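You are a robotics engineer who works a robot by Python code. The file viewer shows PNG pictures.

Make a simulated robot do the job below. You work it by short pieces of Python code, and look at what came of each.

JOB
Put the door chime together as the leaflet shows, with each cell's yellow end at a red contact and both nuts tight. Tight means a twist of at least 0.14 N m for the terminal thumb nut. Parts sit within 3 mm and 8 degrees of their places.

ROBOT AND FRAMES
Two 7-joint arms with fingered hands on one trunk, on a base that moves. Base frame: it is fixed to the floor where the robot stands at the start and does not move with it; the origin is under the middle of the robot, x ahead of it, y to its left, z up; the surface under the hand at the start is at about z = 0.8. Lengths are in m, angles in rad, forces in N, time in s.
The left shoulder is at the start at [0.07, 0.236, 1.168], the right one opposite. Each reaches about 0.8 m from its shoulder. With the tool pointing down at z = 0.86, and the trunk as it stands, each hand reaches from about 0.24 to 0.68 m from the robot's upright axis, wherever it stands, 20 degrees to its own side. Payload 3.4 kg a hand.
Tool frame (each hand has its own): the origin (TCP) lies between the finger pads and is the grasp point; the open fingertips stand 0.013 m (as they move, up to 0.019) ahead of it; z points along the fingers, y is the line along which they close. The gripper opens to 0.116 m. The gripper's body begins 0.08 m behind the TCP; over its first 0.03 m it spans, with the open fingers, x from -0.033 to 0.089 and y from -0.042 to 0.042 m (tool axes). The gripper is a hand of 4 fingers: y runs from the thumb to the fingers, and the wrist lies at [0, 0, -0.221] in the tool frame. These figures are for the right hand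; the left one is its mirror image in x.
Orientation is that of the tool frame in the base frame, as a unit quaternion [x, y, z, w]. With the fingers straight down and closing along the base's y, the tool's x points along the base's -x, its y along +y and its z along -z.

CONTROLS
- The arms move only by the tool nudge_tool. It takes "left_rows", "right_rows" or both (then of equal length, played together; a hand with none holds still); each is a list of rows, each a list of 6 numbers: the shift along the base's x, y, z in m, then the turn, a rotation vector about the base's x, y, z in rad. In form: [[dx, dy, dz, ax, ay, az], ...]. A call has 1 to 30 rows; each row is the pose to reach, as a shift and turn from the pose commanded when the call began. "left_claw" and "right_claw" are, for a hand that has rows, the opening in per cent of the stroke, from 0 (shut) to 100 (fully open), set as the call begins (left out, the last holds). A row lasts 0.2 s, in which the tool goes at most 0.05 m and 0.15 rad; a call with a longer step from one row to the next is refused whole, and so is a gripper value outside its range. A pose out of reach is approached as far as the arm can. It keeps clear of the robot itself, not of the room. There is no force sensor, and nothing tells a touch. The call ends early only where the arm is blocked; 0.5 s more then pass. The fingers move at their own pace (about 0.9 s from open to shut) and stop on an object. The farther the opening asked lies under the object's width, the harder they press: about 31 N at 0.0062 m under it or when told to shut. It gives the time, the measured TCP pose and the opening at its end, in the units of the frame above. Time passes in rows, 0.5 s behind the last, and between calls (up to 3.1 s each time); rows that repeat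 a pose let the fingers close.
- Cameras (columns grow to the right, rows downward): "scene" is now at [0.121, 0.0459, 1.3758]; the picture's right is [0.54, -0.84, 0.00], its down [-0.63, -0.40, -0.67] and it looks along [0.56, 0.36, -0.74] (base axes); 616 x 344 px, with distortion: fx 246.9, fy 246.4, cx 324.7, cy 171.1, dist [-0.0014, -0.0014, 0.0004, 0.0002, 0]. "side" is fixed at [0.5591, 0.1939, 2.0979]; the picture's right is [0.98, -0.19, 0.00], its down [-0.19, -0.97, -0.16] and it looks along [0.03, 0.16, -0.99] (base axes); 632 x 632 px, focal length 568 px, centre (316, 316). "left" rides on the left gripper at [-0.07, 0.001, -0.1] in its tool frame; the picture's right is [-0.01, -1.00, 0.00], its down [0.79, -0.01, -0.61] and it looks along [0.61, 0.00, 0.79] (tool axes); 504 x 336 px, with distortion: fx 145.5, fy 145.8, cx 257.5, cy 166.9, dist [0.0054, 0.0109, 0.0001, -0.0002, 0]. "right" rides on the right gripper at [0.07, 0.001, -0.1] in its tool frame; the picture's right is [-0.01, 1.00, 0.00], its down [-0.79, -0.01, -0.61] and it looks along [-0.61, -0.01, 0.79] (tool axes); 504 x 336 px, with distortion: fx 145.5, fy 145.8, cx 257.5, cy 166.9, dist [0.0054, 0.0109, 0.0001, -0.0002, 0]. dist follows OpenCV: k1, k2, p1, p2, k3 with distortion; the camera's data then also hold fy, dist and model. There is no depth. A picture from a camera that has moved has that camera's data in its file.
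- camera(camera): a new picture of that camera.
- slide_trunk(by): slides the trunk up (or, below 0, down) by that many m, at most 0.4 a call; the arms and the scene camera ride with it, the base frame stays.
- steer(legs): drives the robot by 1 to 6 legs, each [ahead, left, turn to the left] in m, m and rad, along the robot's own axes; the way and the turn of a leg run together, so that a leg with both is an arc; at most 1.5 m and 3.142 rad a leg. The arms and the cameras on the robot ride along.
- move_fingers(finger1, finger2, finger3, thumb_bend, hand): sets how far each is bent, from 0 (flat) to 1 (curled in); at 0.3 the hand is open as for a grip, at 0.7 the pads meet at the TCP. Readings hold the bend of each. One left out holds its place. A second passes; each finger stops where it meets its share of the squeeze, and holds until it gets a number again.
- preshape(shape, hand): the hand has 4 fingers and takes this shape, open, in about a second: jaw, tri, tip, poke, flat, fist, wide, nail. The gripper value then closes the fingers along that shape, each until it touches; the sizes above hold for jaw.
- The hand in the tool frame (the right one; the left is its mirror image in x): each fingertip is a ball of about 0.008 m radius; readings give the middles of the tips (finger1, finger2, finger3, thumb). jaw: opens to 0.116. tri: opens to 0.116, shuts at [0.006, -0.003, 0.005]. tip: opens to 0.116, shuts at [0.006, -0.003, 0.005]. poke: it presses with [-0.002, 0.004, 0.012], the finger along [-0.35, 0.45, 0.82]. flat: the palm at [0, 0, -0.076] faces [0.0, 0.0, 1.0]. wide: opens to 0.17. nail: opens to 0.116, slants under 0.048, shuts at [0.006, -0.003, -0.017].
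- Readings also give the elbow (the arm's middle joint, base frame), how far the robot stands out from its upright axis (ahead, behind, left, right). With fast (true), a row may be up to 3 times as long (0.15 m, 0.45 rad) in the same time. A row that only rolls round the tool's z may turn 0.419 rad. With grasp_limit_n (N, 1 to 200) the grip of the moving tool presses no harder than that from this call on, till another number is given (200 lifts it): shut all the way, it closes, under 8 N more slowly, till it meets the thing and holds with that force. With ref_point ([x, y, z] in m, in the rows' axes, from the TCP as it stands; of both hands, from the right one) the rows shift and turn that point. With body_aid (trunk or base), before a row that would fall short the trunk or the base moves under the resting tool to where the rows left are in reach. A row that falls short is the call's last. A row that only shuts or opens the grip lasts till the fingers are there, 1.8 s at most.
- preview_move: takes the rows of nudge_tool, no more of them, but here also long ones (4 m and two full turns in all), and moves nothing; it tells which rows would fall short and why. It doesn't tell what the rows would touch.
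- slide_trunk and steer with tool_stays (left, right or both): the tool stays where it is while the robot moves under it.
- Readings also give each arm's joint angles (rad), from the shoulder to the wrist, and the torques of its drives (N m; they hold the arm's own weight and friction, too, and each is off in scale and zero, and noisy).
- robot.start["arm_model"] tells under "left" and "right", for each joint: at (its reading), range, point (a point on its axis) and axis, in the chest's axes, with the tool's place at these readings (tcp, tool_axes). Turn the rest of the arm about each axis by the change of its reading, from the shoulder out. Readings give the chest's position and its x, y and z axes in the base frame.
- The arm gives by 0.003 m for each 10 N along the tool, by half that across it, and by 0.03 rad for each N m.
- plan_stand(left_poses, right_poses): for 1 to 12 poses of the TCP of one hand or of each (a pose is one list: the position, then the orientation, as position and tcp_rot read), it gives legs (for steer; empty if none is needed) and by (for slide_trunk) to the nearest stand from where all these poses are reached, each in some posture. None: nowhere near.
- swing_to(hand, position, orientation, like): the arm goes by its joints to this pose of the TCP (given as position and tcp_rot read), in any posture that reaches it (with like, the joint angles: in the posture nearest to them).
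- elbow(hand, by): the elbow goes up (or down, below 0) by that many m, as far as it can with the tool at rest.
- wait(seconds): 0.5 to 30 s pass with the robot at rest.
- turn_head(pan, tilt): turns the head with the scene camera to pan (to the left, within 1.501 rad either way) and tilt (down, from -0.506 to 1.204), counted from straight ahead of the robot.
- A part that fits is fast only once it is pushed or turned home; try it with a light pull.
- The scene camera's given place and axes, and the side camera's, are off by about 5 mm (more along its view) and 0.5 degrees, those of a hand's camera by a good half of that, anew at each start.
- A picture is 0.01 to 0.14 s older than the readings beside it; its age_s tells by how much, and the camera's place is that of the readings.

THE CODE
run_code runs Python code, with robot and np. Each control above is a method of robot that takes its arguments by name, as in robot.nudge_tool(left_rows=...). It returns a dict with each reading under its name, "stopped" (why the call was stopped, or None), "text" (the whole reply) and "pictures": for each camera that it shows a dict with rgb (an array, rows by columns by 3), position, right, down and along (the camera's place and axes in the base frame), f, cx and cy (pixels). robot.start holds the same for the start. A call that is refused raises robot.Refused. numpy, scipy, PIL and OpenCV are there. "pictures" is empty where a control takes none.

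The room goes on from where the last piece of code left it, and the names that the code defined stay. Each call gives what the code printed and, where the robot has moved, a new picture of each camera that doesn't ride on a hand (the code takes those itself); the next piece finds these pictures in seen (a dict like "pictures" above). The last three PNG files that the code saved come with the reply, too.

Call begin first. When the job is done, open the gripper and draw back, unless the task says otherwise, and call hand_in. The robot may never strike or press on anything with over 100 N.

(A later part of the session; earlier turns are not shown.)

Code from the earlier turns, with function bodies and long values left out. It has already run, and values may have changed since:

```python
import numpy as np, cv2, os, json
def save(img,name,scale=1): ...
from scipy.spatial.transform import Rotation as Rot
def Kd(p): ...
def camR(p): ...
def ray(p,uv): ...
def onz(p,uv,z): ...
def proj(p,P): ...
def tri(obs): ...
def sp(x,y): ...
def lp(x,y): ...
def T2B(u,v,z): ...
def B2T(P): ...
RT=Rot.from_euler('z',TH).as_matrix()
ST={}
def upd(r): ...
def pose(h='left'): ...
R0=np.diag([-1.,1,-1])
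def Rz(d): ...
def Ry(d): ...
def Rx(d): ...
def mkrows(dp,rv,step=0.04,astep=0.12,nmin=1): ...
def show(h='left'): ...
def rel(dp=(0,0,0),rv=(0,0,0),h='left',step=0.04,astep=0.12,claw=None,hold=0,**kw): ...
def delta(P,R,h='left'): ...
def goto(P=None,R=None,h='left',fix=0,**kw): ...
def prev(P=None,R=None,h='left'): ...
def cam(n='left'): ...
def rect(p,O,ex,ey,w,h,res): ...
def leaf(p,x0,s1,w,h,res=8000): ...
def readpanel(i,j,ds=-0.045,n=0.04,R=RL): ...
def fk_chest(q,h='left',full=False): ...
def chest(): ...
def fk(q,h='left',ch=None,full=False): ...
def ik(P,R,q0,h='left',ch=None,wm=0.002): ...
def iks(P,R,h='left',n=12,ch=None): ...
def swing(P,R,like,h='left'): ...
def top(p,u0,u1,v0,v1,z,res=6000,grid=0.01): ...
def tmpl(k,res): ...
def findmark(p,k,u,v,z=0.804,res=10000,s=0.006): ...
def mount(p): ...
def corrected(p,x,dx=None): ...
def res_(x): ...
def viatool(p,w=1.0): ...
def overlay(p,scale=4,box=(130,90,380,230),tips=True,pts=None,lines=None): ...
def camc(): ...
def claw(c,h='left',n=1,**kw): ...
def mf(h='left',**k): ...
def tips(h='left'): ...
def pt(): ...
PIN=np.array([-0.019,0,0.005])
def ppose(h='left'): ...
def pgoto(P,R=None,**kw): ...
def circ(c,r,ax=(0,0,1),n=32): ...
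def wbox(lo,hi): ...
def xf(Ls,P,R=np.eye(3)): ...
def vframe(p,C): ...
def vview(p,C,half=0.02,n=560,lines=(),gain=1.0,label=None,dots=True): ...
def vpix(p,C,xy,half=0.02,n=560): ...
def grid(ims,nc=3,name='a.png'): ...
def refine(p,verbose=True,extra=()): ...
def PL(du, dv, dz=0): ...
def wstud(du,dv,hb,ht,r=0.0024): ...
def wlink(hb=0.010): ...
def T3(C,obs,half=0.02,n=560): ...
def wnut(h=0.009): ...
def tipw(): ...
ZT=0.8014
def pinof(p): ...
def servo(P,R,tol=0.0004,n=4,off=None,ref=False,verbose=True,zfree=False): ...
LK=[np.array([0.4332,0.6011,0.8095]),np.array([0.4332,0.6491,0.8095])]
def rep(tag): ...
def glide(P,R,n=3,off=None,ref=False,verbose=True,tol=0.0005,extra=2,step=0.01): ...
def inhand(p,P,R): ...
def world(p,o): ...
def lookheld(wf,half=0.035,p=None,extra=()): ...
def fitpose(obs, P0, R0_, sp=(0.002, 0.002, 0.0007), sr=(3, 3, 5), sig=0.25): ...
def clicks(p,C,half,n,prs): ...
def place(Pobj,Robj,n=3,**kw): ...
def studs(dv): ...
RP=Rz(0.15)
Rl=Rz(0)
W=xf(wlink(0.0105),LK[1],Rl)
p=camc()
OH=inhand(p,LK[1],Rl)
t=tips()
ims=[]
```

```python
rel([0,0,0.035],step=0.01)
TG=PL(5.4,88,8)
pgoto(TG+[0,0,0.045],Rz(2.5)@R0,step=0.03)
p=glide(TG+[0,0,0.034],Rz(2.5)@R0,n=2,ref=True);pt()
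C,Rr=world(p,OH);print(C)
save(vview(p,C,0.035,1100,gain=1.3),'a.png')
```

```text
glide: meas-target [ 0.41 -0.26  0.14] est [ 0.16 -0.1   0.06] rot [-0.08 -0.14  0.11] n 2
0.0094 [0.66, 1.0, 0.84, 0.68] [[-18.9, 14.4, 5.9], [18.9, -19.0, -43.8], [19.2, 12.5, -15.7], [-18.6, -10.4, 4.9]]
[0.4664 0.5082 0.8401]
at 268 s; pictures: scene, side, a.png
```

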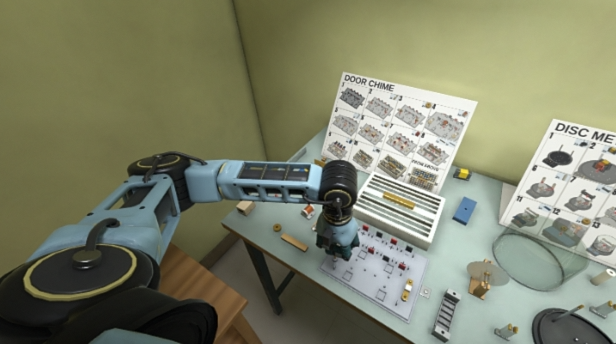

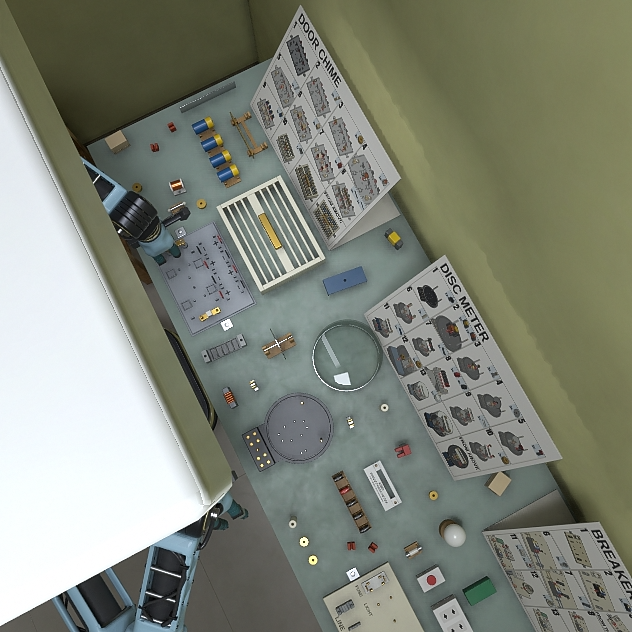

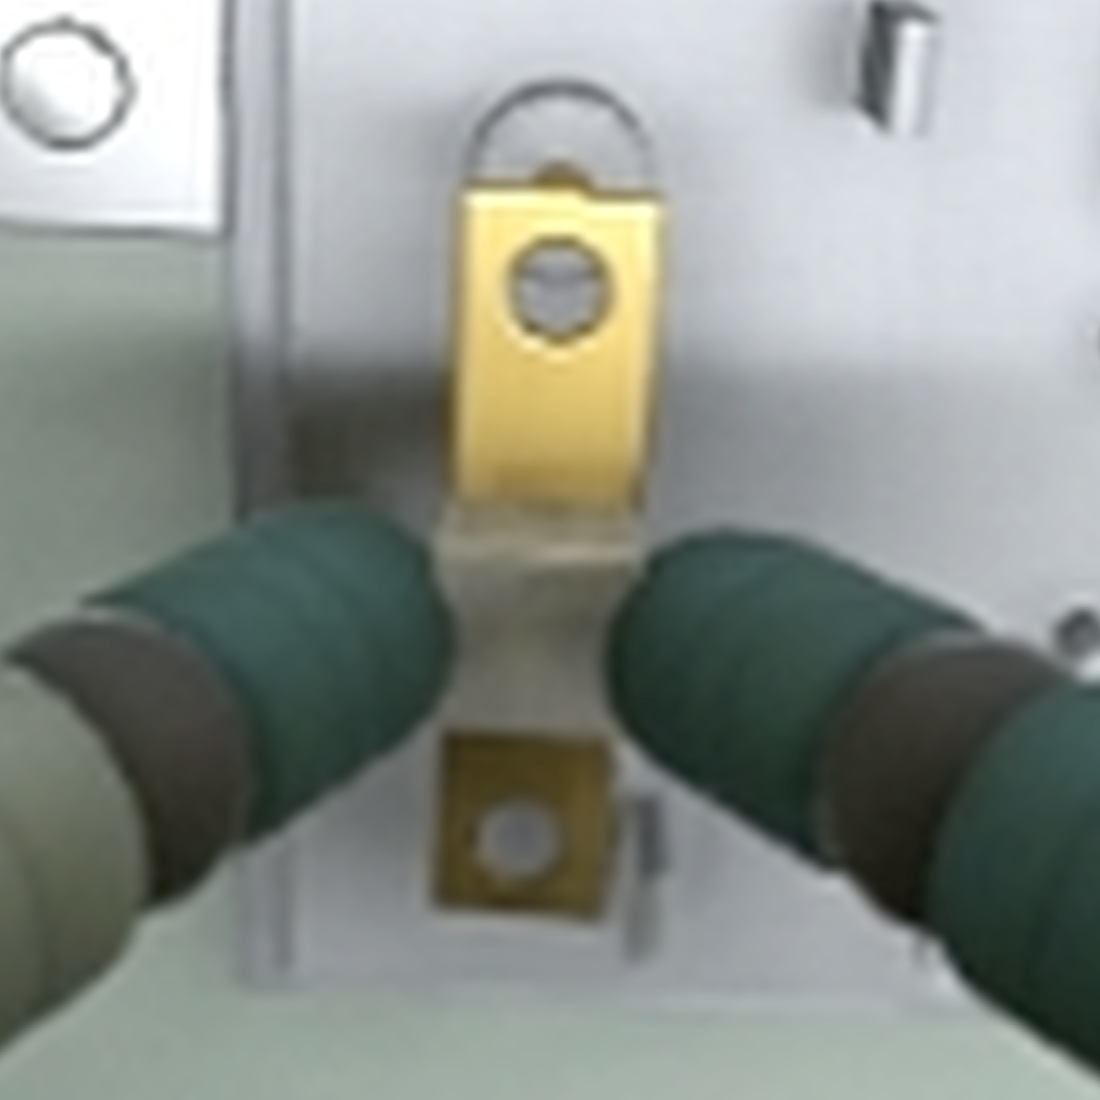

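```python
ob=clicks(p,C,0.035,1100,[((19,0,1.0),(559,290)),((-19,0,1.0),(521,839)),((25,6,1.2),(458,183)),((25,-6,1.2),(667,192)),((-25,6,1.5),(432,908)),((-25,-6,1.5),(605,920)),((6,6,10.5),(433,543)),((6,-6,10.5),(637,555))])
Cn,Rn=fitpose(ob,C,Rr)
OH=inhand(p,Cn,Rn);print(OH[0],Rot.from_matrix(Rn).as_euler('xyz',degrees=True))
ims=[]
for h,n in ((0.0145,4),(0.0105,2)):
    p=place(TG+[0,0,h],RP,n=n,ref=True,extra=1)
    ims.append(lookheld(wlink(0.0105),p=p,extra=studs(88)))
    ims.append(lookheld([],p=p))
grid(ims,2)
```

```text
fit d [-1.67  0.56 -0.09] rot [-2.64 -0.1  -2.76] res px [-0.23 -0.22  0.15 -0.22  0.13 -0.16 -0.17  0.28 -0.11  0.07  0.03  0.14 -0.04 -0.05  0.25  0.16]
[-0.0182  0.0008  0.0144] [-2.5575 -0.1644 -0.1824]
glide: meas-target [0.17 0.26 0.73] est [0.07 0.1  0.29] rot [0.02 0.23 0.15] n 4
glide: meas-target [ 0.09  0.7  -0.41] est [ 0.03  0.28 -0.16] rot [-0.03  0.16  0.17] n 2
at 272 s; pictures: scene, side, a.png
```

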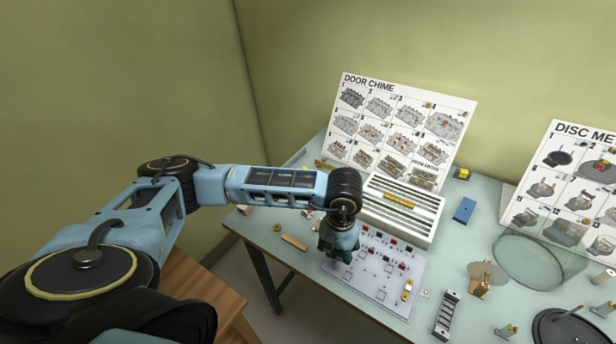

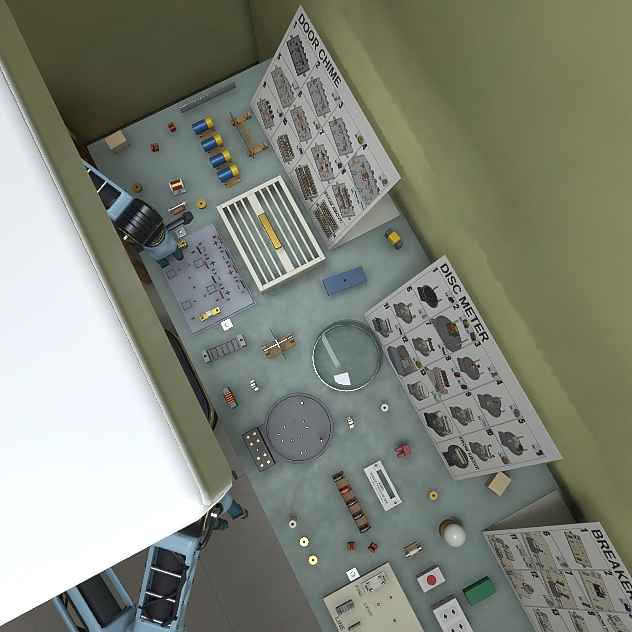

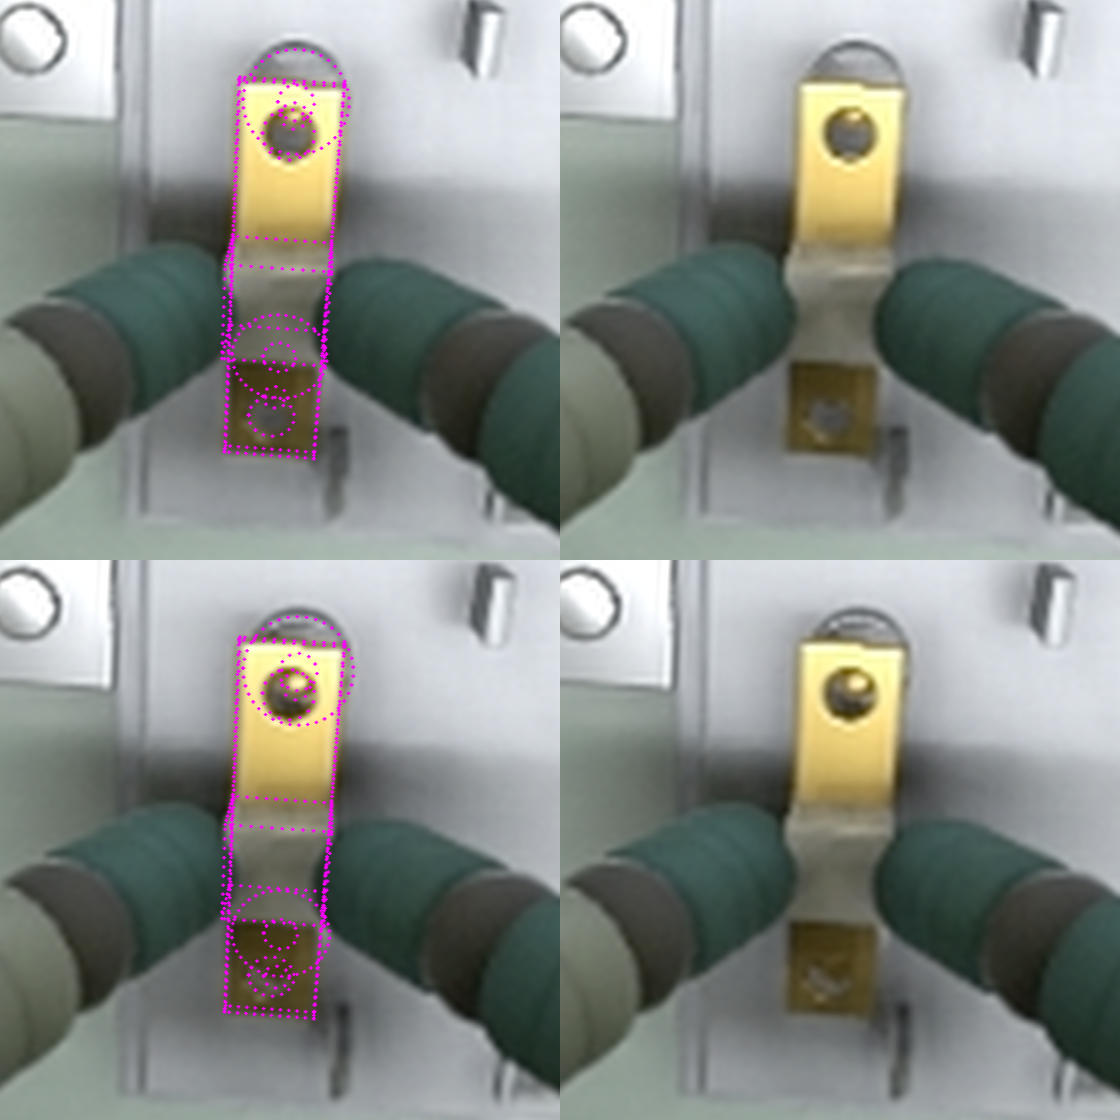

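```python
ims=[]
p=place(TG+[0,0,0.0003],RP,n=5,ref=True,extra=0);pt()
ims.append(lookheld(wlink(0.0105),p=p,extra=studs(88)))
C,Rr=world(p,OH)
if abs(C[2]-TG[2])<0.0012:
    mf(finger1=0.63,thumb_bend=0.63);pt()
    rel([0,0,0.03],step=0.01)
    pgoto([0.48,0.56,0.86],R0)
    p=refine(camc());ims.append(vview(p,TG,0.035,lines=xf(wlink(0.0105),TG,RP),gain=1.3));ims.append(vview(p,TG,0.035,gain=1.3))
    mf(finger1=0.58,thumb_bend=0.58);pt()
    NB=np.array([0.444,0.6925,0.8105])
    pgoto(NB+[0,0,0.05],R0)
    p=glide(NB+[0,0,0.03],R0,n=2)
    save(top(p,0.41,0.48,0.65,0.735,0.8105,10000),'b.png')
grid(ims,3)
```

```text
glide: meas-target [ 0.25  0.36 -0.24] est [ 0.1   0.14 -0.1 ] rot [ 0.05 -0.29 -0.01] n 5
0.0094 [0.66, 1.0, 0.84, 0.68] [[-18.9, 14.4, 5.9], [18.9, -19.0, -43.8], [19.2, 12.5, -15.7], [-18.6, -10.4, 4.9]]
0.0204 [0.63, 1.0, 0.84, 0.63] [[-19.3, 16.3, 4.7], [18.9, -19.0, -43.8], [19.2, 12.5, -15.7], [-18.3, -18.0, 5.0]]
refine 2 [-0.44  0.32 -0.16] [ 0.05  0.04 -0.02]
0.0377 [0.58, 1.0, 0.84, 0.57] [[-18.4, 26.0, 5.4], [18.9, -19.0, -43.8], [19.2, 12.5, -15.7], [-19.2, -27.0, 4.1]]
glide: meas-target [-0.03 -0.33  0.43] est [-0.01 -0.13  0.17] rot [ 0.16 -0.01  0.11] n 3
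at 284 s; pictures: scene, side, b.png, a.png
```

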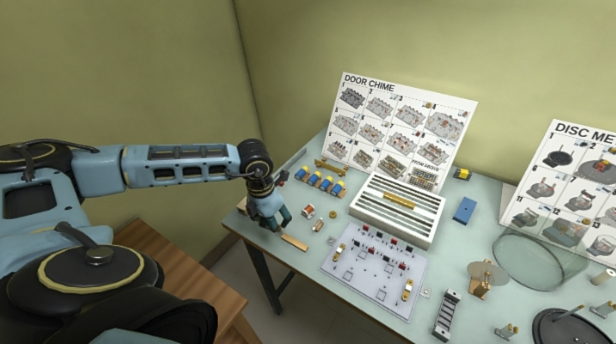

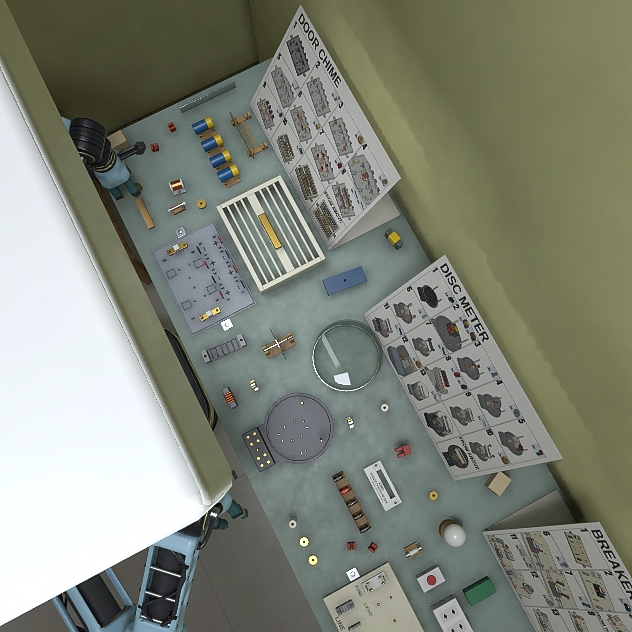

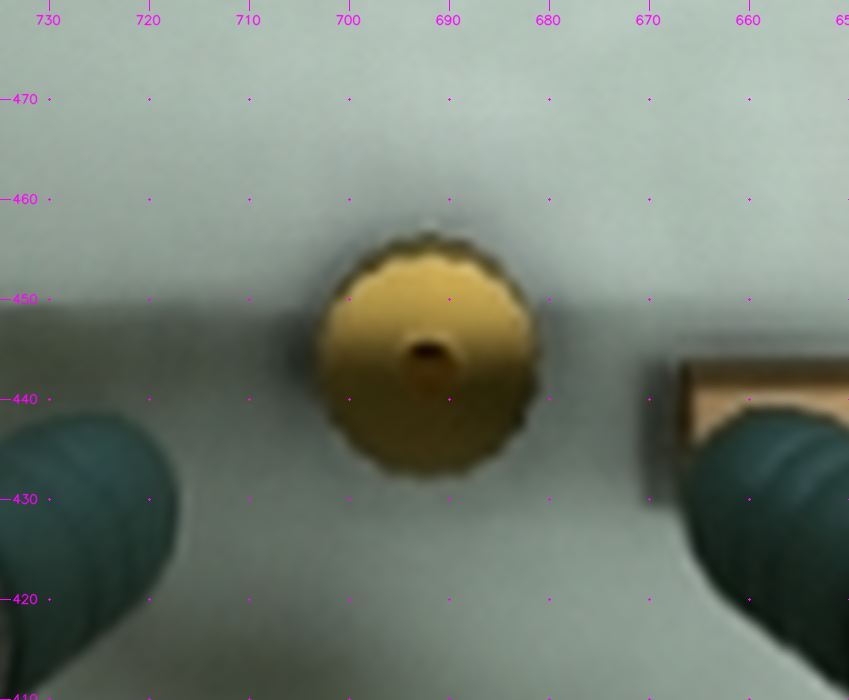

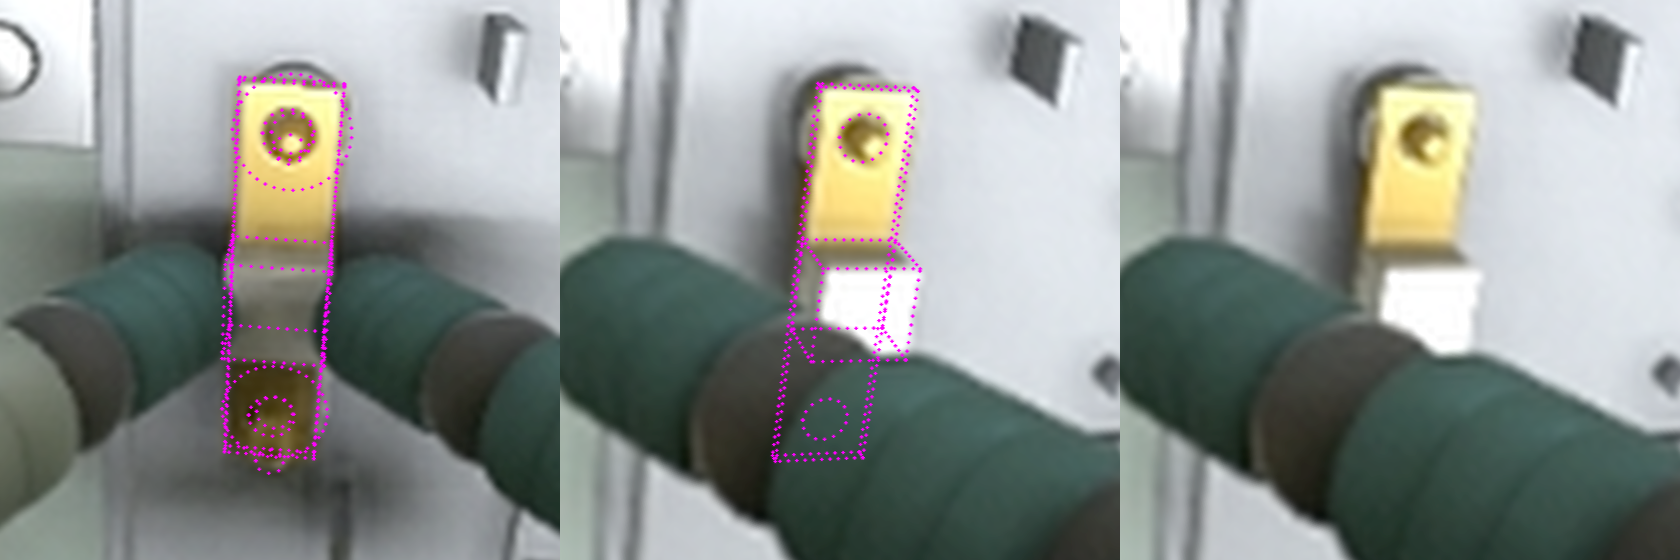

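```python
NB=np.array([0.4437,0.6922,0.8104])
Rg=Rz(40)@R0
pgoto(NB+[0,0,0.025],Rg,grasp_limit_n=6)
mf(finger1=0.598,thumb_bend=0.598);pt()
p=glide([NB[0],NB[1],ZT+0.0086],Rg,n=6)
W=xf(wnut(),NB)
ims=[vview(p,NB,0.03,lines=W,gain=1.4)]
mf(finger1=0.645,thumb_bend=0.645);pt()
p=camc();ims.append(vview(p,NB,0.03,lines=W,gain=1.4))
upd(robot.wait(seconds=1));pt()
p=camc();ims.append(vview(p,NB,0.03,lines=W,gain=1.4))
OH=inhand(p,NB,Rz(40));print(pinof(p))
grid(ims,3)
```

```text
0.0334 [0.59, 1.0, 0.84, 0.59] [[-18.6, 23.7, 4.8], [18.9, -19.0, -43.8], [19.0, 10.2, -15.7], [-18.6, -24.0, 5.7]]
glide: meas-target [ 0.25  0.36 -0.74] est [ 0.1   0.15 -0.3 ] rot [-0.08 -0.06 -0.33] n 6
0.0214 [0.62, 1.0, 0.84, 0.64] [[-19.4, 18.8, 5.0], [18.9, -19.0, -43.8], [19.0, 10.2, -15.7], [-19.6, -17.1, 5.1]]
0.0196 [0.63, 1.0, 0.84, 0.65] [[-18.6, 18.2, 5.3], [18.9, -19.0, -43.8], [19.0, 10.2, -15.7], [-17.9, -17.6, 4.6]]
[0.4439 0.6925 0.8095]
at 292 s; pictures: scene, side, a.png
```

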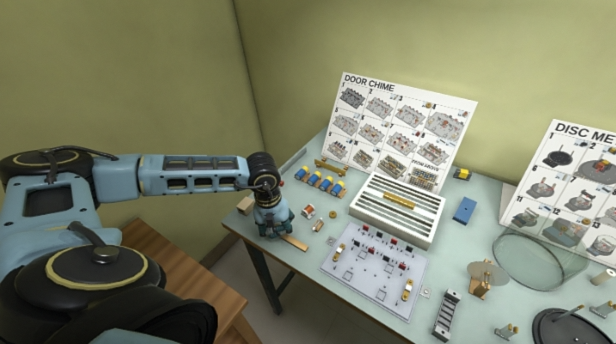

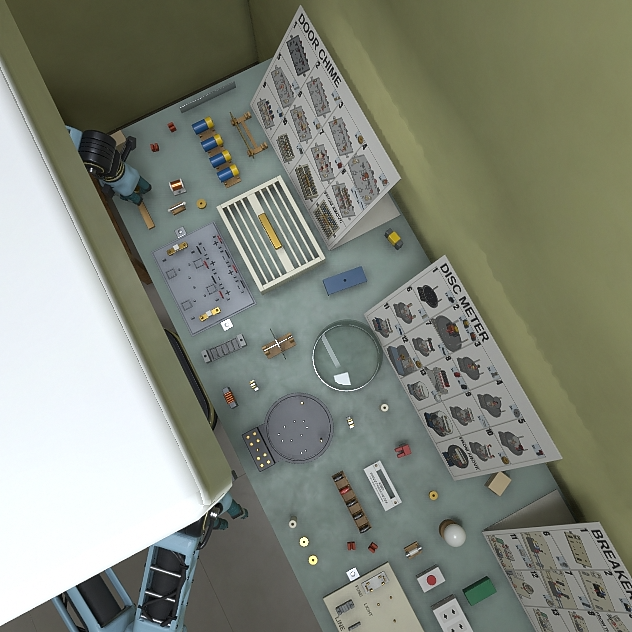

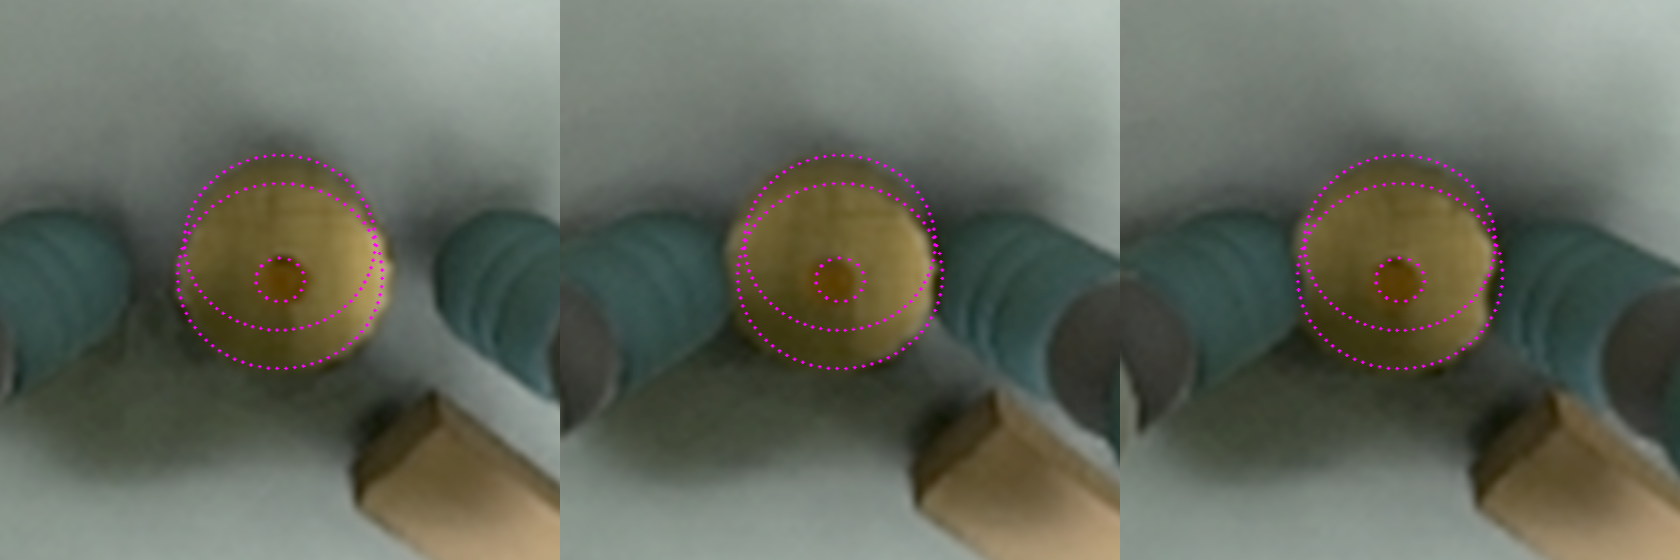

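```python
ims=[]
rel([0,0,0.006],step=0.002);pt();ims.append(lookheld(wnut(),0.03))
for i in range(2):
    upd(robot.wait(seconds=2));pt();ims.append(lookheld(wnut(),0.03))
grid(ims,3)
```

```text
0.0196 [0.63, 1.0, 0.84, 0.65] [[-18.6, 18.2, 5.3], [18.9, -19.0, -43.8], [19.0, 10.2, -15.7], [-17.9, -17.6, 4.6]]
0.0196 [0.63, 1.0, 0.84, 0.65] [[-18.6, 18.2, 5.3], [18.9, -19.0, -43.8], [19.0, 10.2, -15.7], [-17.9, -17.6, 4.6]]
0.0196 [0.63, 1.0, 0.84, 0.65] [[-18.6, 18.2, 5.3], [18.9, -19.0, -43.8], [19.0, 10.2, -15.7], [-17.9, -17.6, 4.6]]
at 297 s; pictures: scene, side, a.png
```

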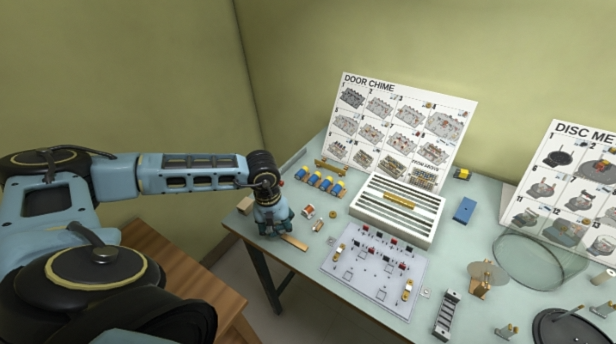

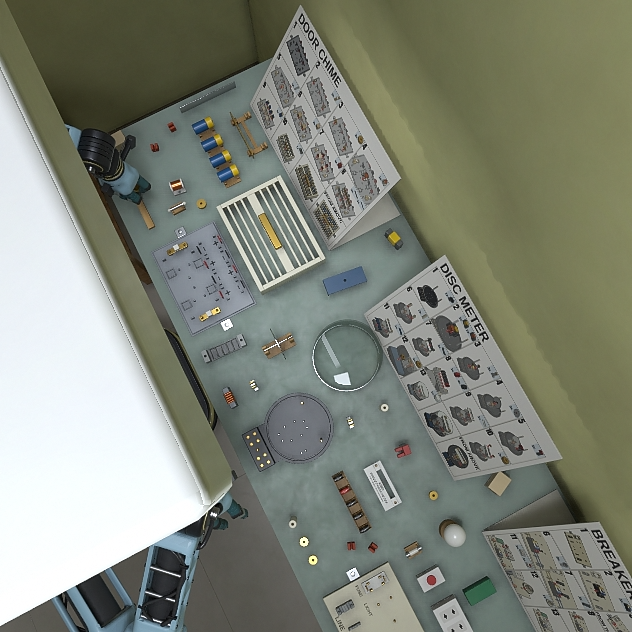

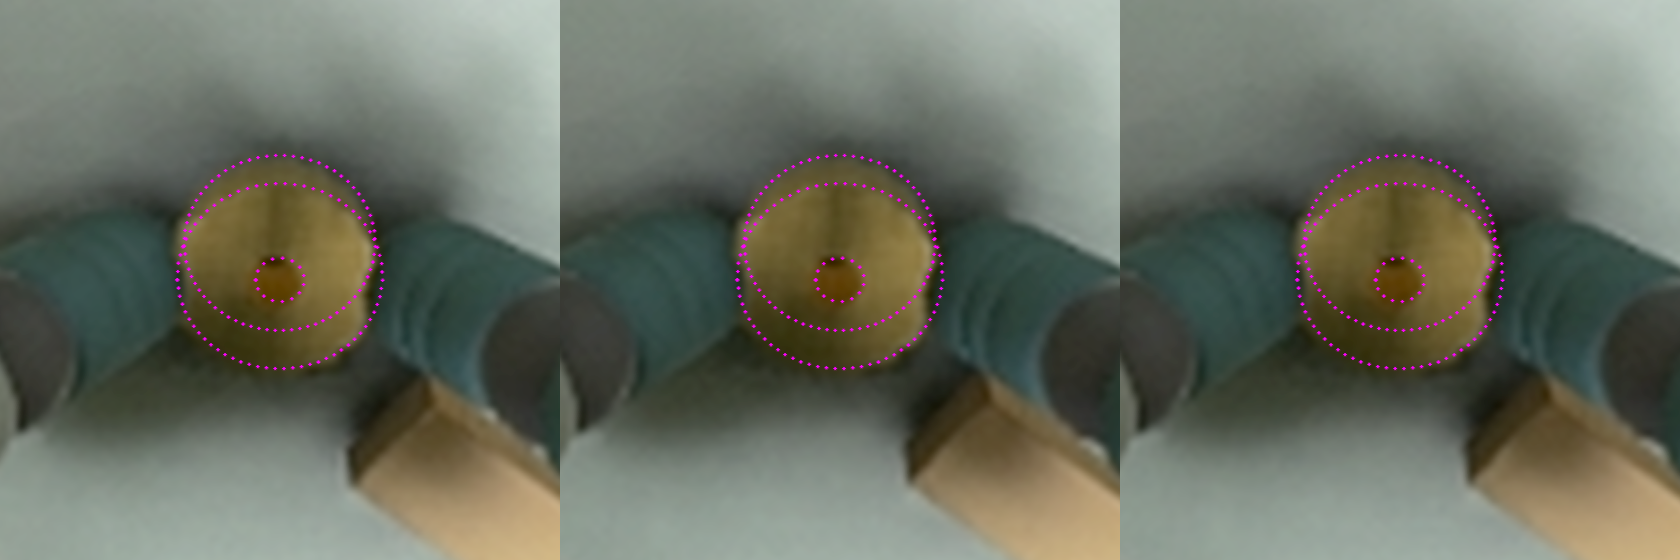

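```python
rel([0,0,0.045],step=0.01)
SL=PL(-13.6,88,19.5);SR=PL(-13.6,-88,19.5)
Rn_=Rz(40)
pgoto(SL+[0,0,0.035],Rg,step=0.03)
p=place(SL+[0,0,0.009+0.018],Rn_,n=2,ref=True);pt()
p=refine(p)
C,Rr=world(p,OH)
LW=xf(wlink(0.0105),PL(5.4,88,8),RP)
grid([vview(p,C,0.025,800,gain=1.3),vview(p,C,0.025,800,gain=1.3,lines=xf(wnut(),C,Rr))],2)
save(vview(p,C,0.06,1000,gain=1.3,lines=LW+studs(88)),'b.png')
```

```text
glide: meas-target [ 0.59  0.17 -0.39] est [ 0.24  0.07 -0.16] rot [0.15 0.18 0.03] n 2
0.0194 [0.63, 1.0, 0.84, 0.65] [[-18.6, 18.2, 5.3], [18.9, -19.0, -43.8], [19.0, 10.2, -15.7], [-17.9, -16.6, 5.0]]
refine 6 [-0.05  0.06  0.03] [ 0.08 -0.06 -0.04]
at 302 s; pictures: scene, side, a.png, b.png
```

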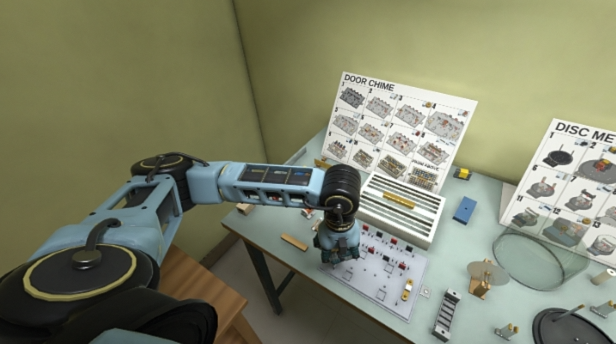

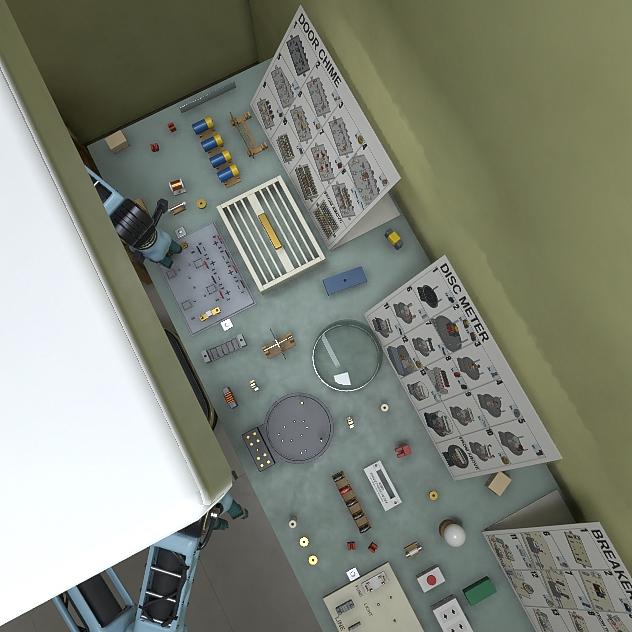

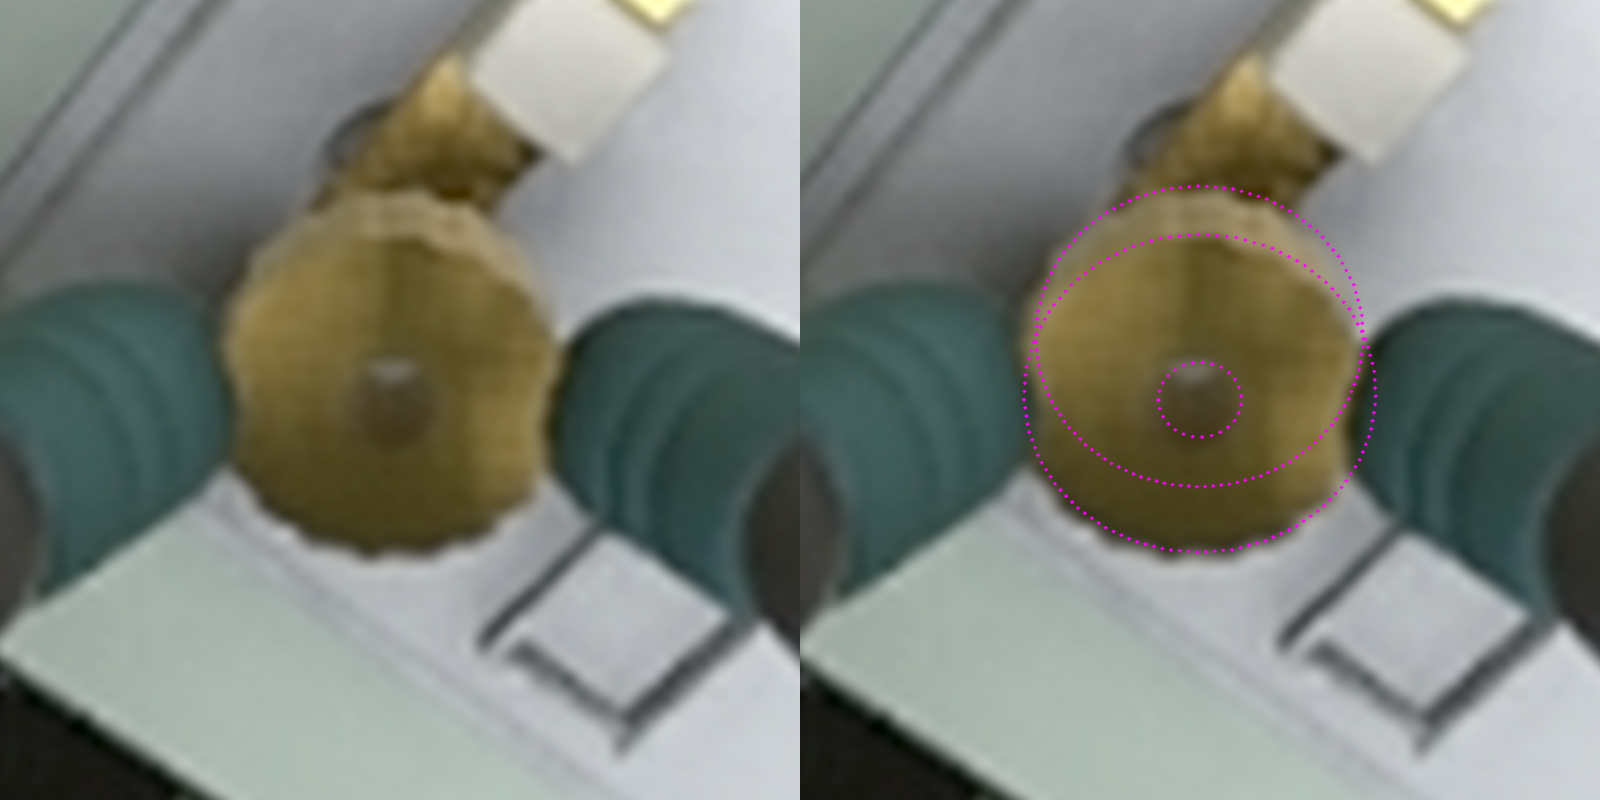

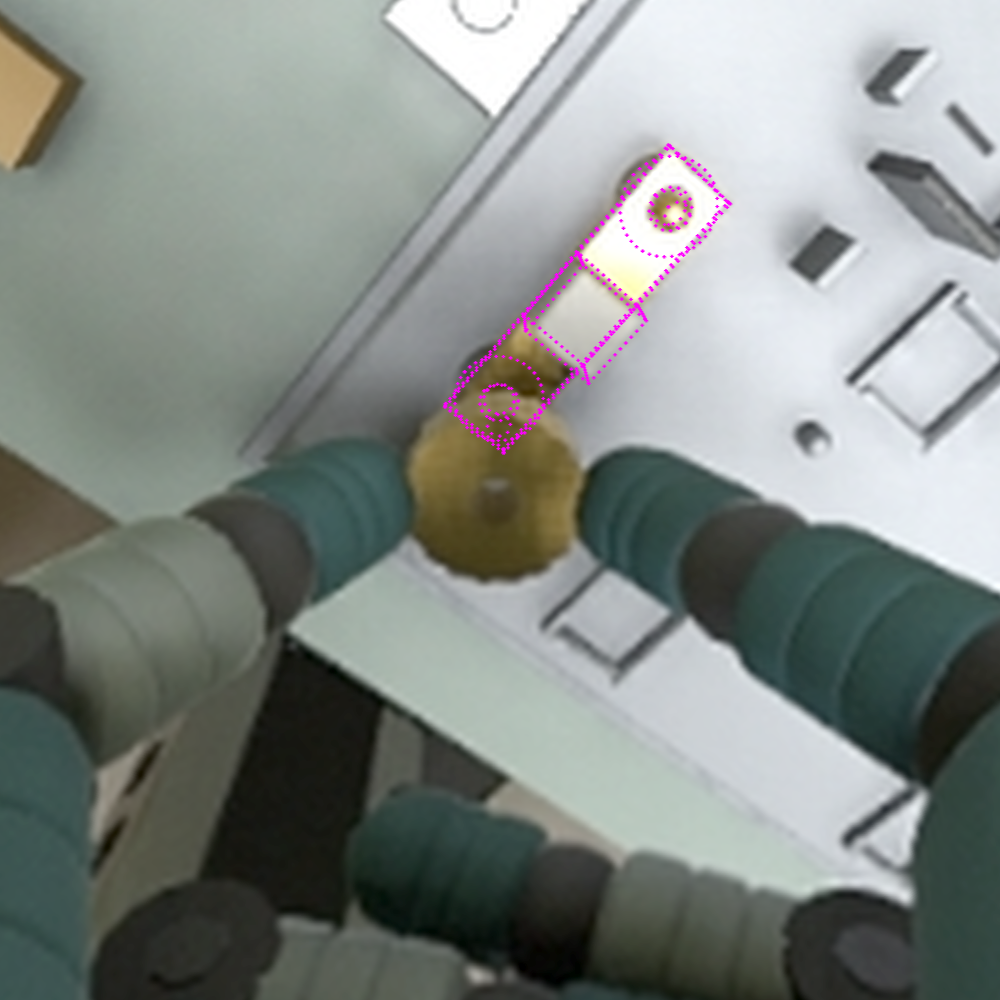

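```python
OH=(OH[0]+np.array([0.0001,0.0004,0]),OH[1])
ims=[]
def nutlook(p,lab=None,half=0.03):
    C,Rr=world(p,OH);return vview(p,C,half,560,gain=1.3,lines=xf(wnut(),C,Rr)+LW[:2],label=lab)
p=place(SL+[0,0,0.009+0.002],Rn_,n=4,ref=True,tol=0.0004);ims.append(nutlook(p,'+2'))
for h in (0,-1,-2):
    p=place(SL+[0,0,0.009+h/1000],Rn_,n=1,ref=True,extra=0);pt();print(ST['left_joint torques']);ims.append(nutlook(p,h))
grid(ims,2)
```

```text
glide: meas-target [-0.14  0.47  0.3 ] est [-0.06  0.19  0.12] rot [-0.26  0.17 -0.03] n 4
glide: meas-target [ 0.06 -0.69 -0.38] est [ 0.03 -0.35 -0.19] rot [ 0.03 -0.27  0.08] n 1
0.0194 [0.63, 1.0, 0.84, 0.65] [[-18.6, 18.2, 5.3], [18.9, -19.0, -43.8], [19.0, 10.2, -15.7], [-17.9, -16.6, 5.0]]
[8.37, 1.48, 4.94, 2.74, -0.06, -0.02, 0.06]
glide: meas-target [ 0.47 -0.12  0.13] est [ 0.24 -0.06  0.06] rot [ 0.02 -0.24 -0.03] n 1
0.0194 [0.63, 1.0, 0.84, 0.65] [[-18.6, 18.2, 5.3], [18.9, -19.0, -43.8], [19.0, 10.2, -15.7], [-17.9, -16.6, 5.0]]
[8.61, 2.18, 4.82, 2.56, -0.03, -0.03, 0.06]
glide: meas-target [-0.21 -0.29 -0.71] est [-0.11 -0.15 -0.36] rot [-0.29  0.18 -0.04] n 1
0.0194 [0.63, 1.0, 0.84, 0.65] [[-18.6, 18.2, 5.3], [18.9, -19.0, -43.8], [19.0, 10.2, -15.7], [-17.9, -16.6, 5.0]]
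[8.38, 1.55, 5.04, 2.5, -0.01, 0.0, 0.05]
at 307 s; pictures: scene, side, a.png
```

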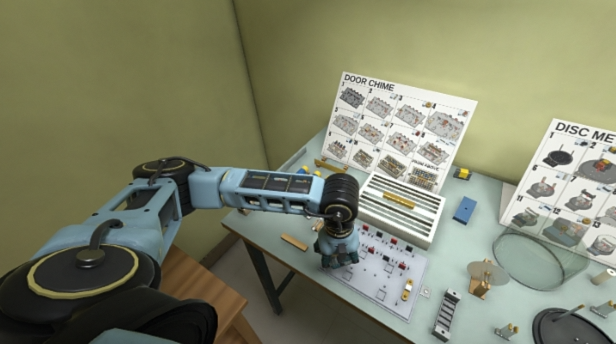

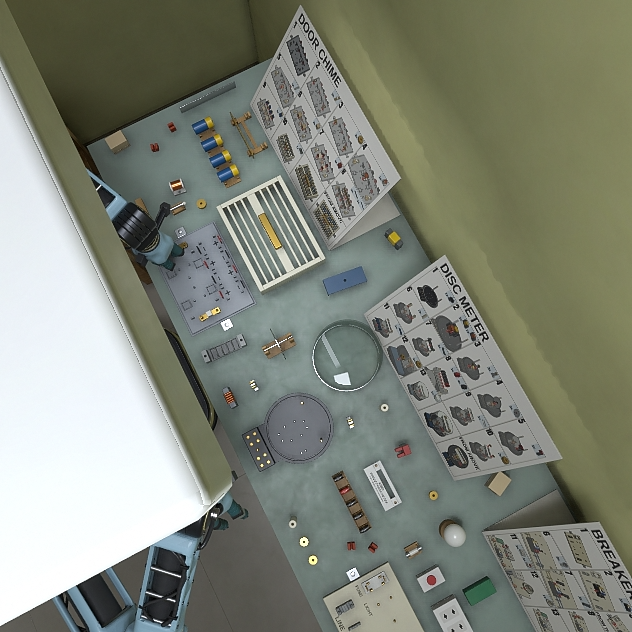

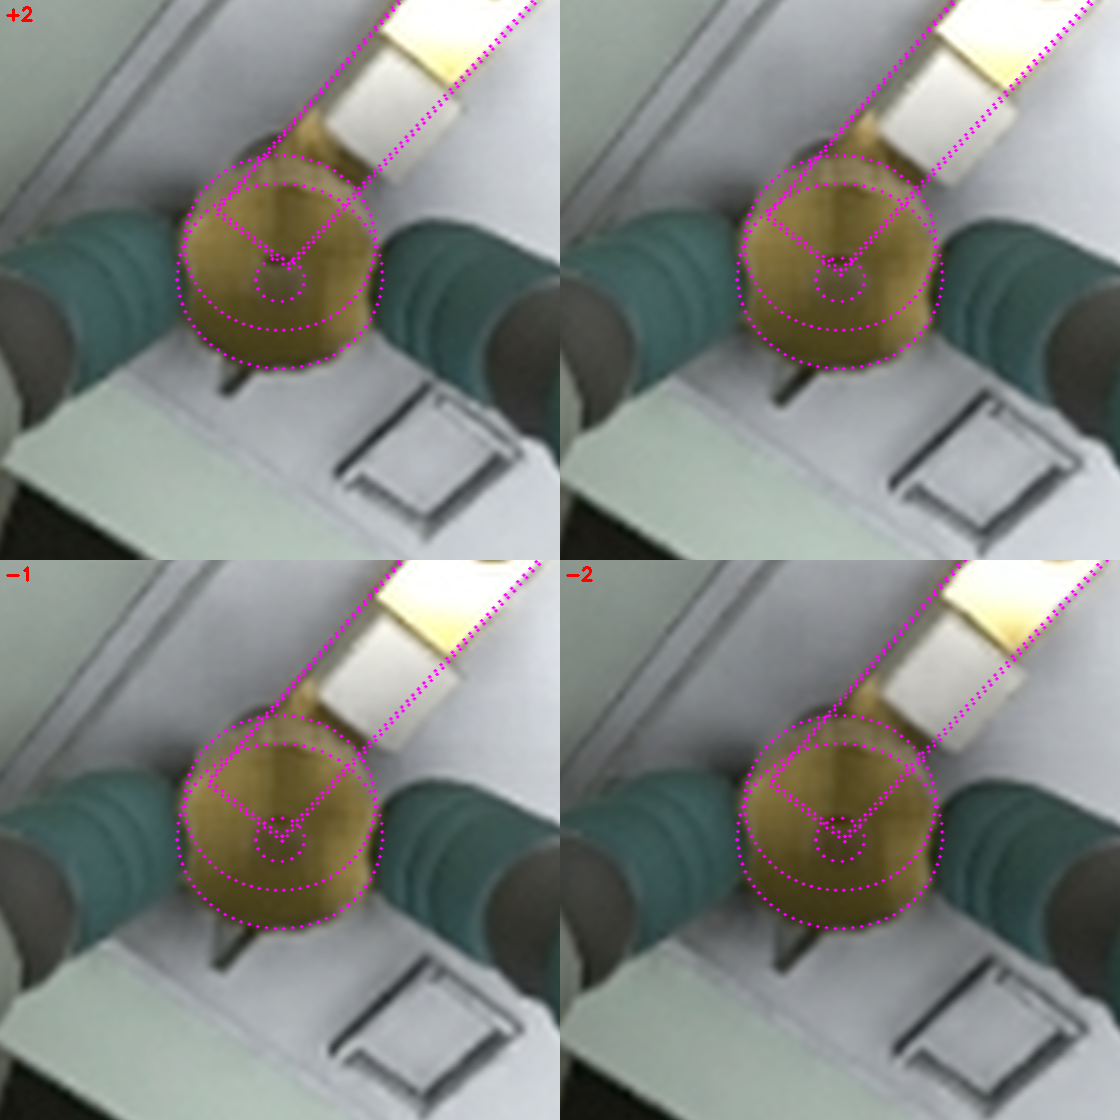

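```python
ims=[]
def nutrep(p,S,tag=''):
    C,Rr=world(p,OH);print(tag,'nut-vs-stud',((C-S-[0,0,0.009])*1000).round(2),'tq',ST['left_joint torques'],'tips',(tips()[[0,3]]*1000).round(1).tolist())
    return (C-S-[0,0,0.009])[2]
zc=-0.00236
for i in range(4):
    rel([0,0,-0.001],hold=1);zc-=0.001
    p=refine(camc(),False);z=nutrep(p,SL,'cmd %.1f'%(zc*1000));ims.append(nutlook(p,i))
    if z-zc>0.0011: break
grid(ims,2)
```

```text
cmd -3.4 nut-vs-stud [-0.76  0.51 -3.51] tq [8.28, 2.5, 4.98, 2.75, -0.01, -0.01, 0.03] tips [[-18.6, 18.2, 5.3], [-17.9, -16.6, 5.0]]
cmd -4.4 nut-vs-stud [-0.46  0.84 -4.01] tq [8.12, 1.66, 4.55, 2.75, -0.09, 0.06, 0.11] tips [[-18.6, 18.2, 5.3], [-17.9, -16.6, 5.0]]
cmd -5.4 nut-vs-stud [-0.34  0.78 -5.79] tq [8.97, 1.82, 4.95, 2.27, -0.07, 0.07, 0.05] tips [[-18.4, 16.9, 5.6], [-19.2, -17.1, 5.0]]
cmd -6.4 nut-vs-stud [-0.4   0.65 -5.79] tq [8.02, 1.53, 4.47, 2.79, -0.06, 0.06, 0.12] tips [[-18.4, 16.9, 5.6], [-19.2, -17.1, 5.0]]
at 310 s; pictures: scene, side, a.png
```

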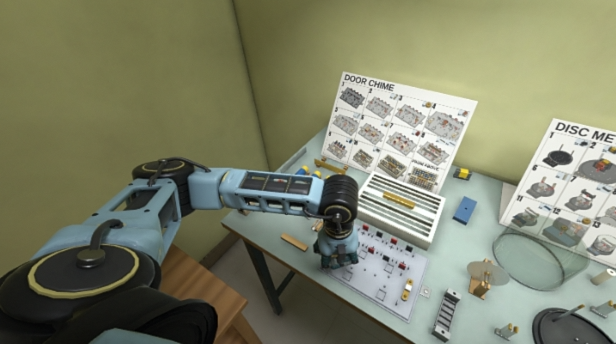

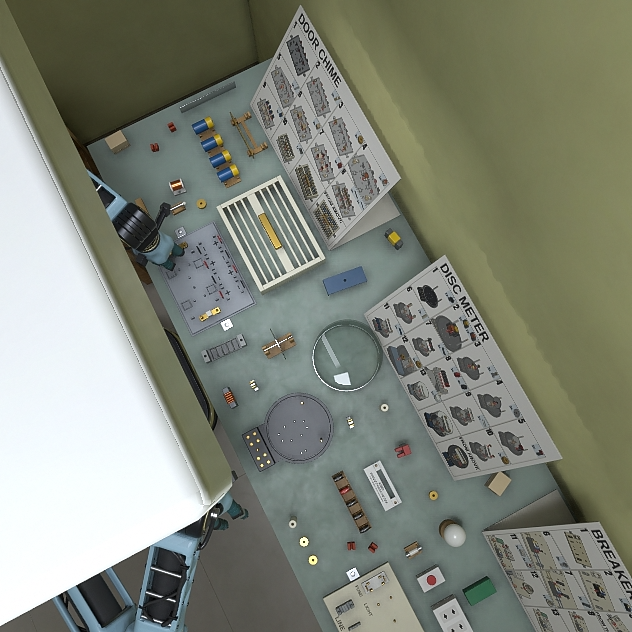

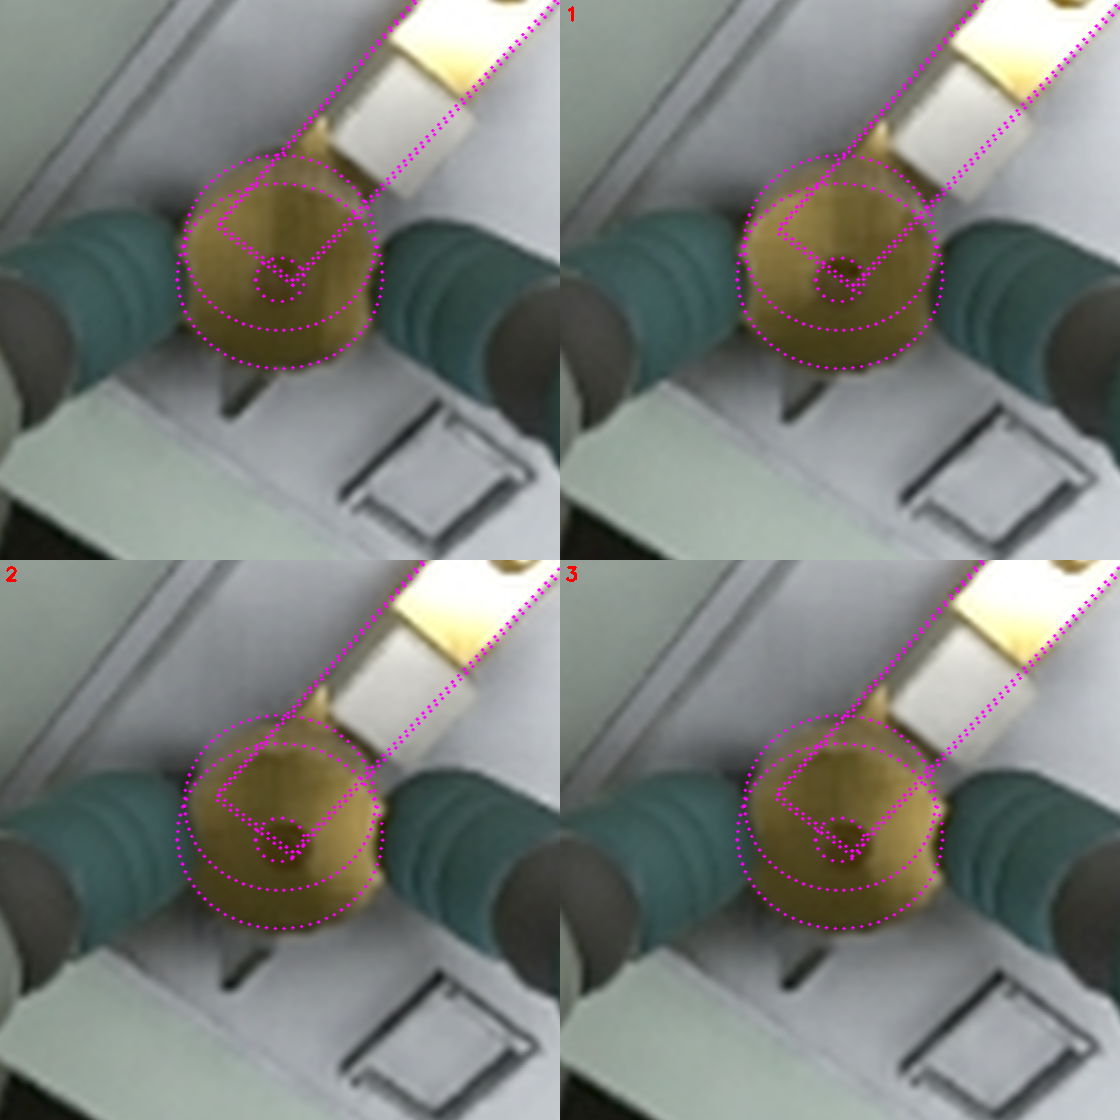

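```python
def turn(deg,dz=0,off=None,astep=0.13,hold=1,**kw):
    off=PIN if off is None else off
    P,R=pose();rp=RT@(R@off)
    n=max(1,int(np.ceil(abs(np.radians(deg))/astep)))
    rows=[[0,0,dz*(i+1)/n,0,0,float(np.radians(deg))*(i+1)/n] for i in range(n)]
    rows+=[rows[-1]]*hold
    r=upd(robot.nudge_tool(left_rows=rows,ref_point=list(map(float,rp)),**kw))
    if r['stopped']: print('STOPPED',r['stopped'])
    return r
def yaw(p=None):
    R=(p['tool'][1] if p else pose()[1])@R0.T
    return np.degrees(np.arctan2(R[1,0],R[0,0]))
ims=[]
for i in range(4):
    turn(-20,off=OH[0])
    p=refine(camc(),False);nutrep(p,SL,'yaw %.1f'%yaw(p));ims.append(nutlook(p,i))
grid(ims,2)
```

```text
yaw 19.6 nut-vs-stud [-0.43  1.21 -6.16] tq [8.6, 2.39, 4.32, 2.82, 0.32, 0.47, 0.05] tips [[-18.4, 16.9, 5.6], [-18.1, -16.7, 5.5]]
yaw -0.2 nut-vs-stud [ 0.61  0.68 -7.11] tq [8.37, 2.26, 4.58, 1.56, -0.11, 0.27, 0.07] tips [[-18.4, 16.9, 5.6], [-19.2, -16.5, 5.6]]
yaw -20.2 nut-vs-stud [-0.2  -0.22 -7.13] tq [7.91, 2.37, 4.19, 1.9, -0.09, 0.4, 0.01] tips [[-18.6, 17.3, 5.3], [-18.0, -17.3, 5.3]]
yaw -40.4 nut-vs-stud [ 0.64  1.29 -6.52] tq [7.83, 1.79, 4.49, 1.76, 0.1, 0.22, 0.06] tips [[-18.8, 16.7, 4.7], [-19.7, -17.5, 4.7]]
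at 315 s; pictures: scene, side, a.png
```

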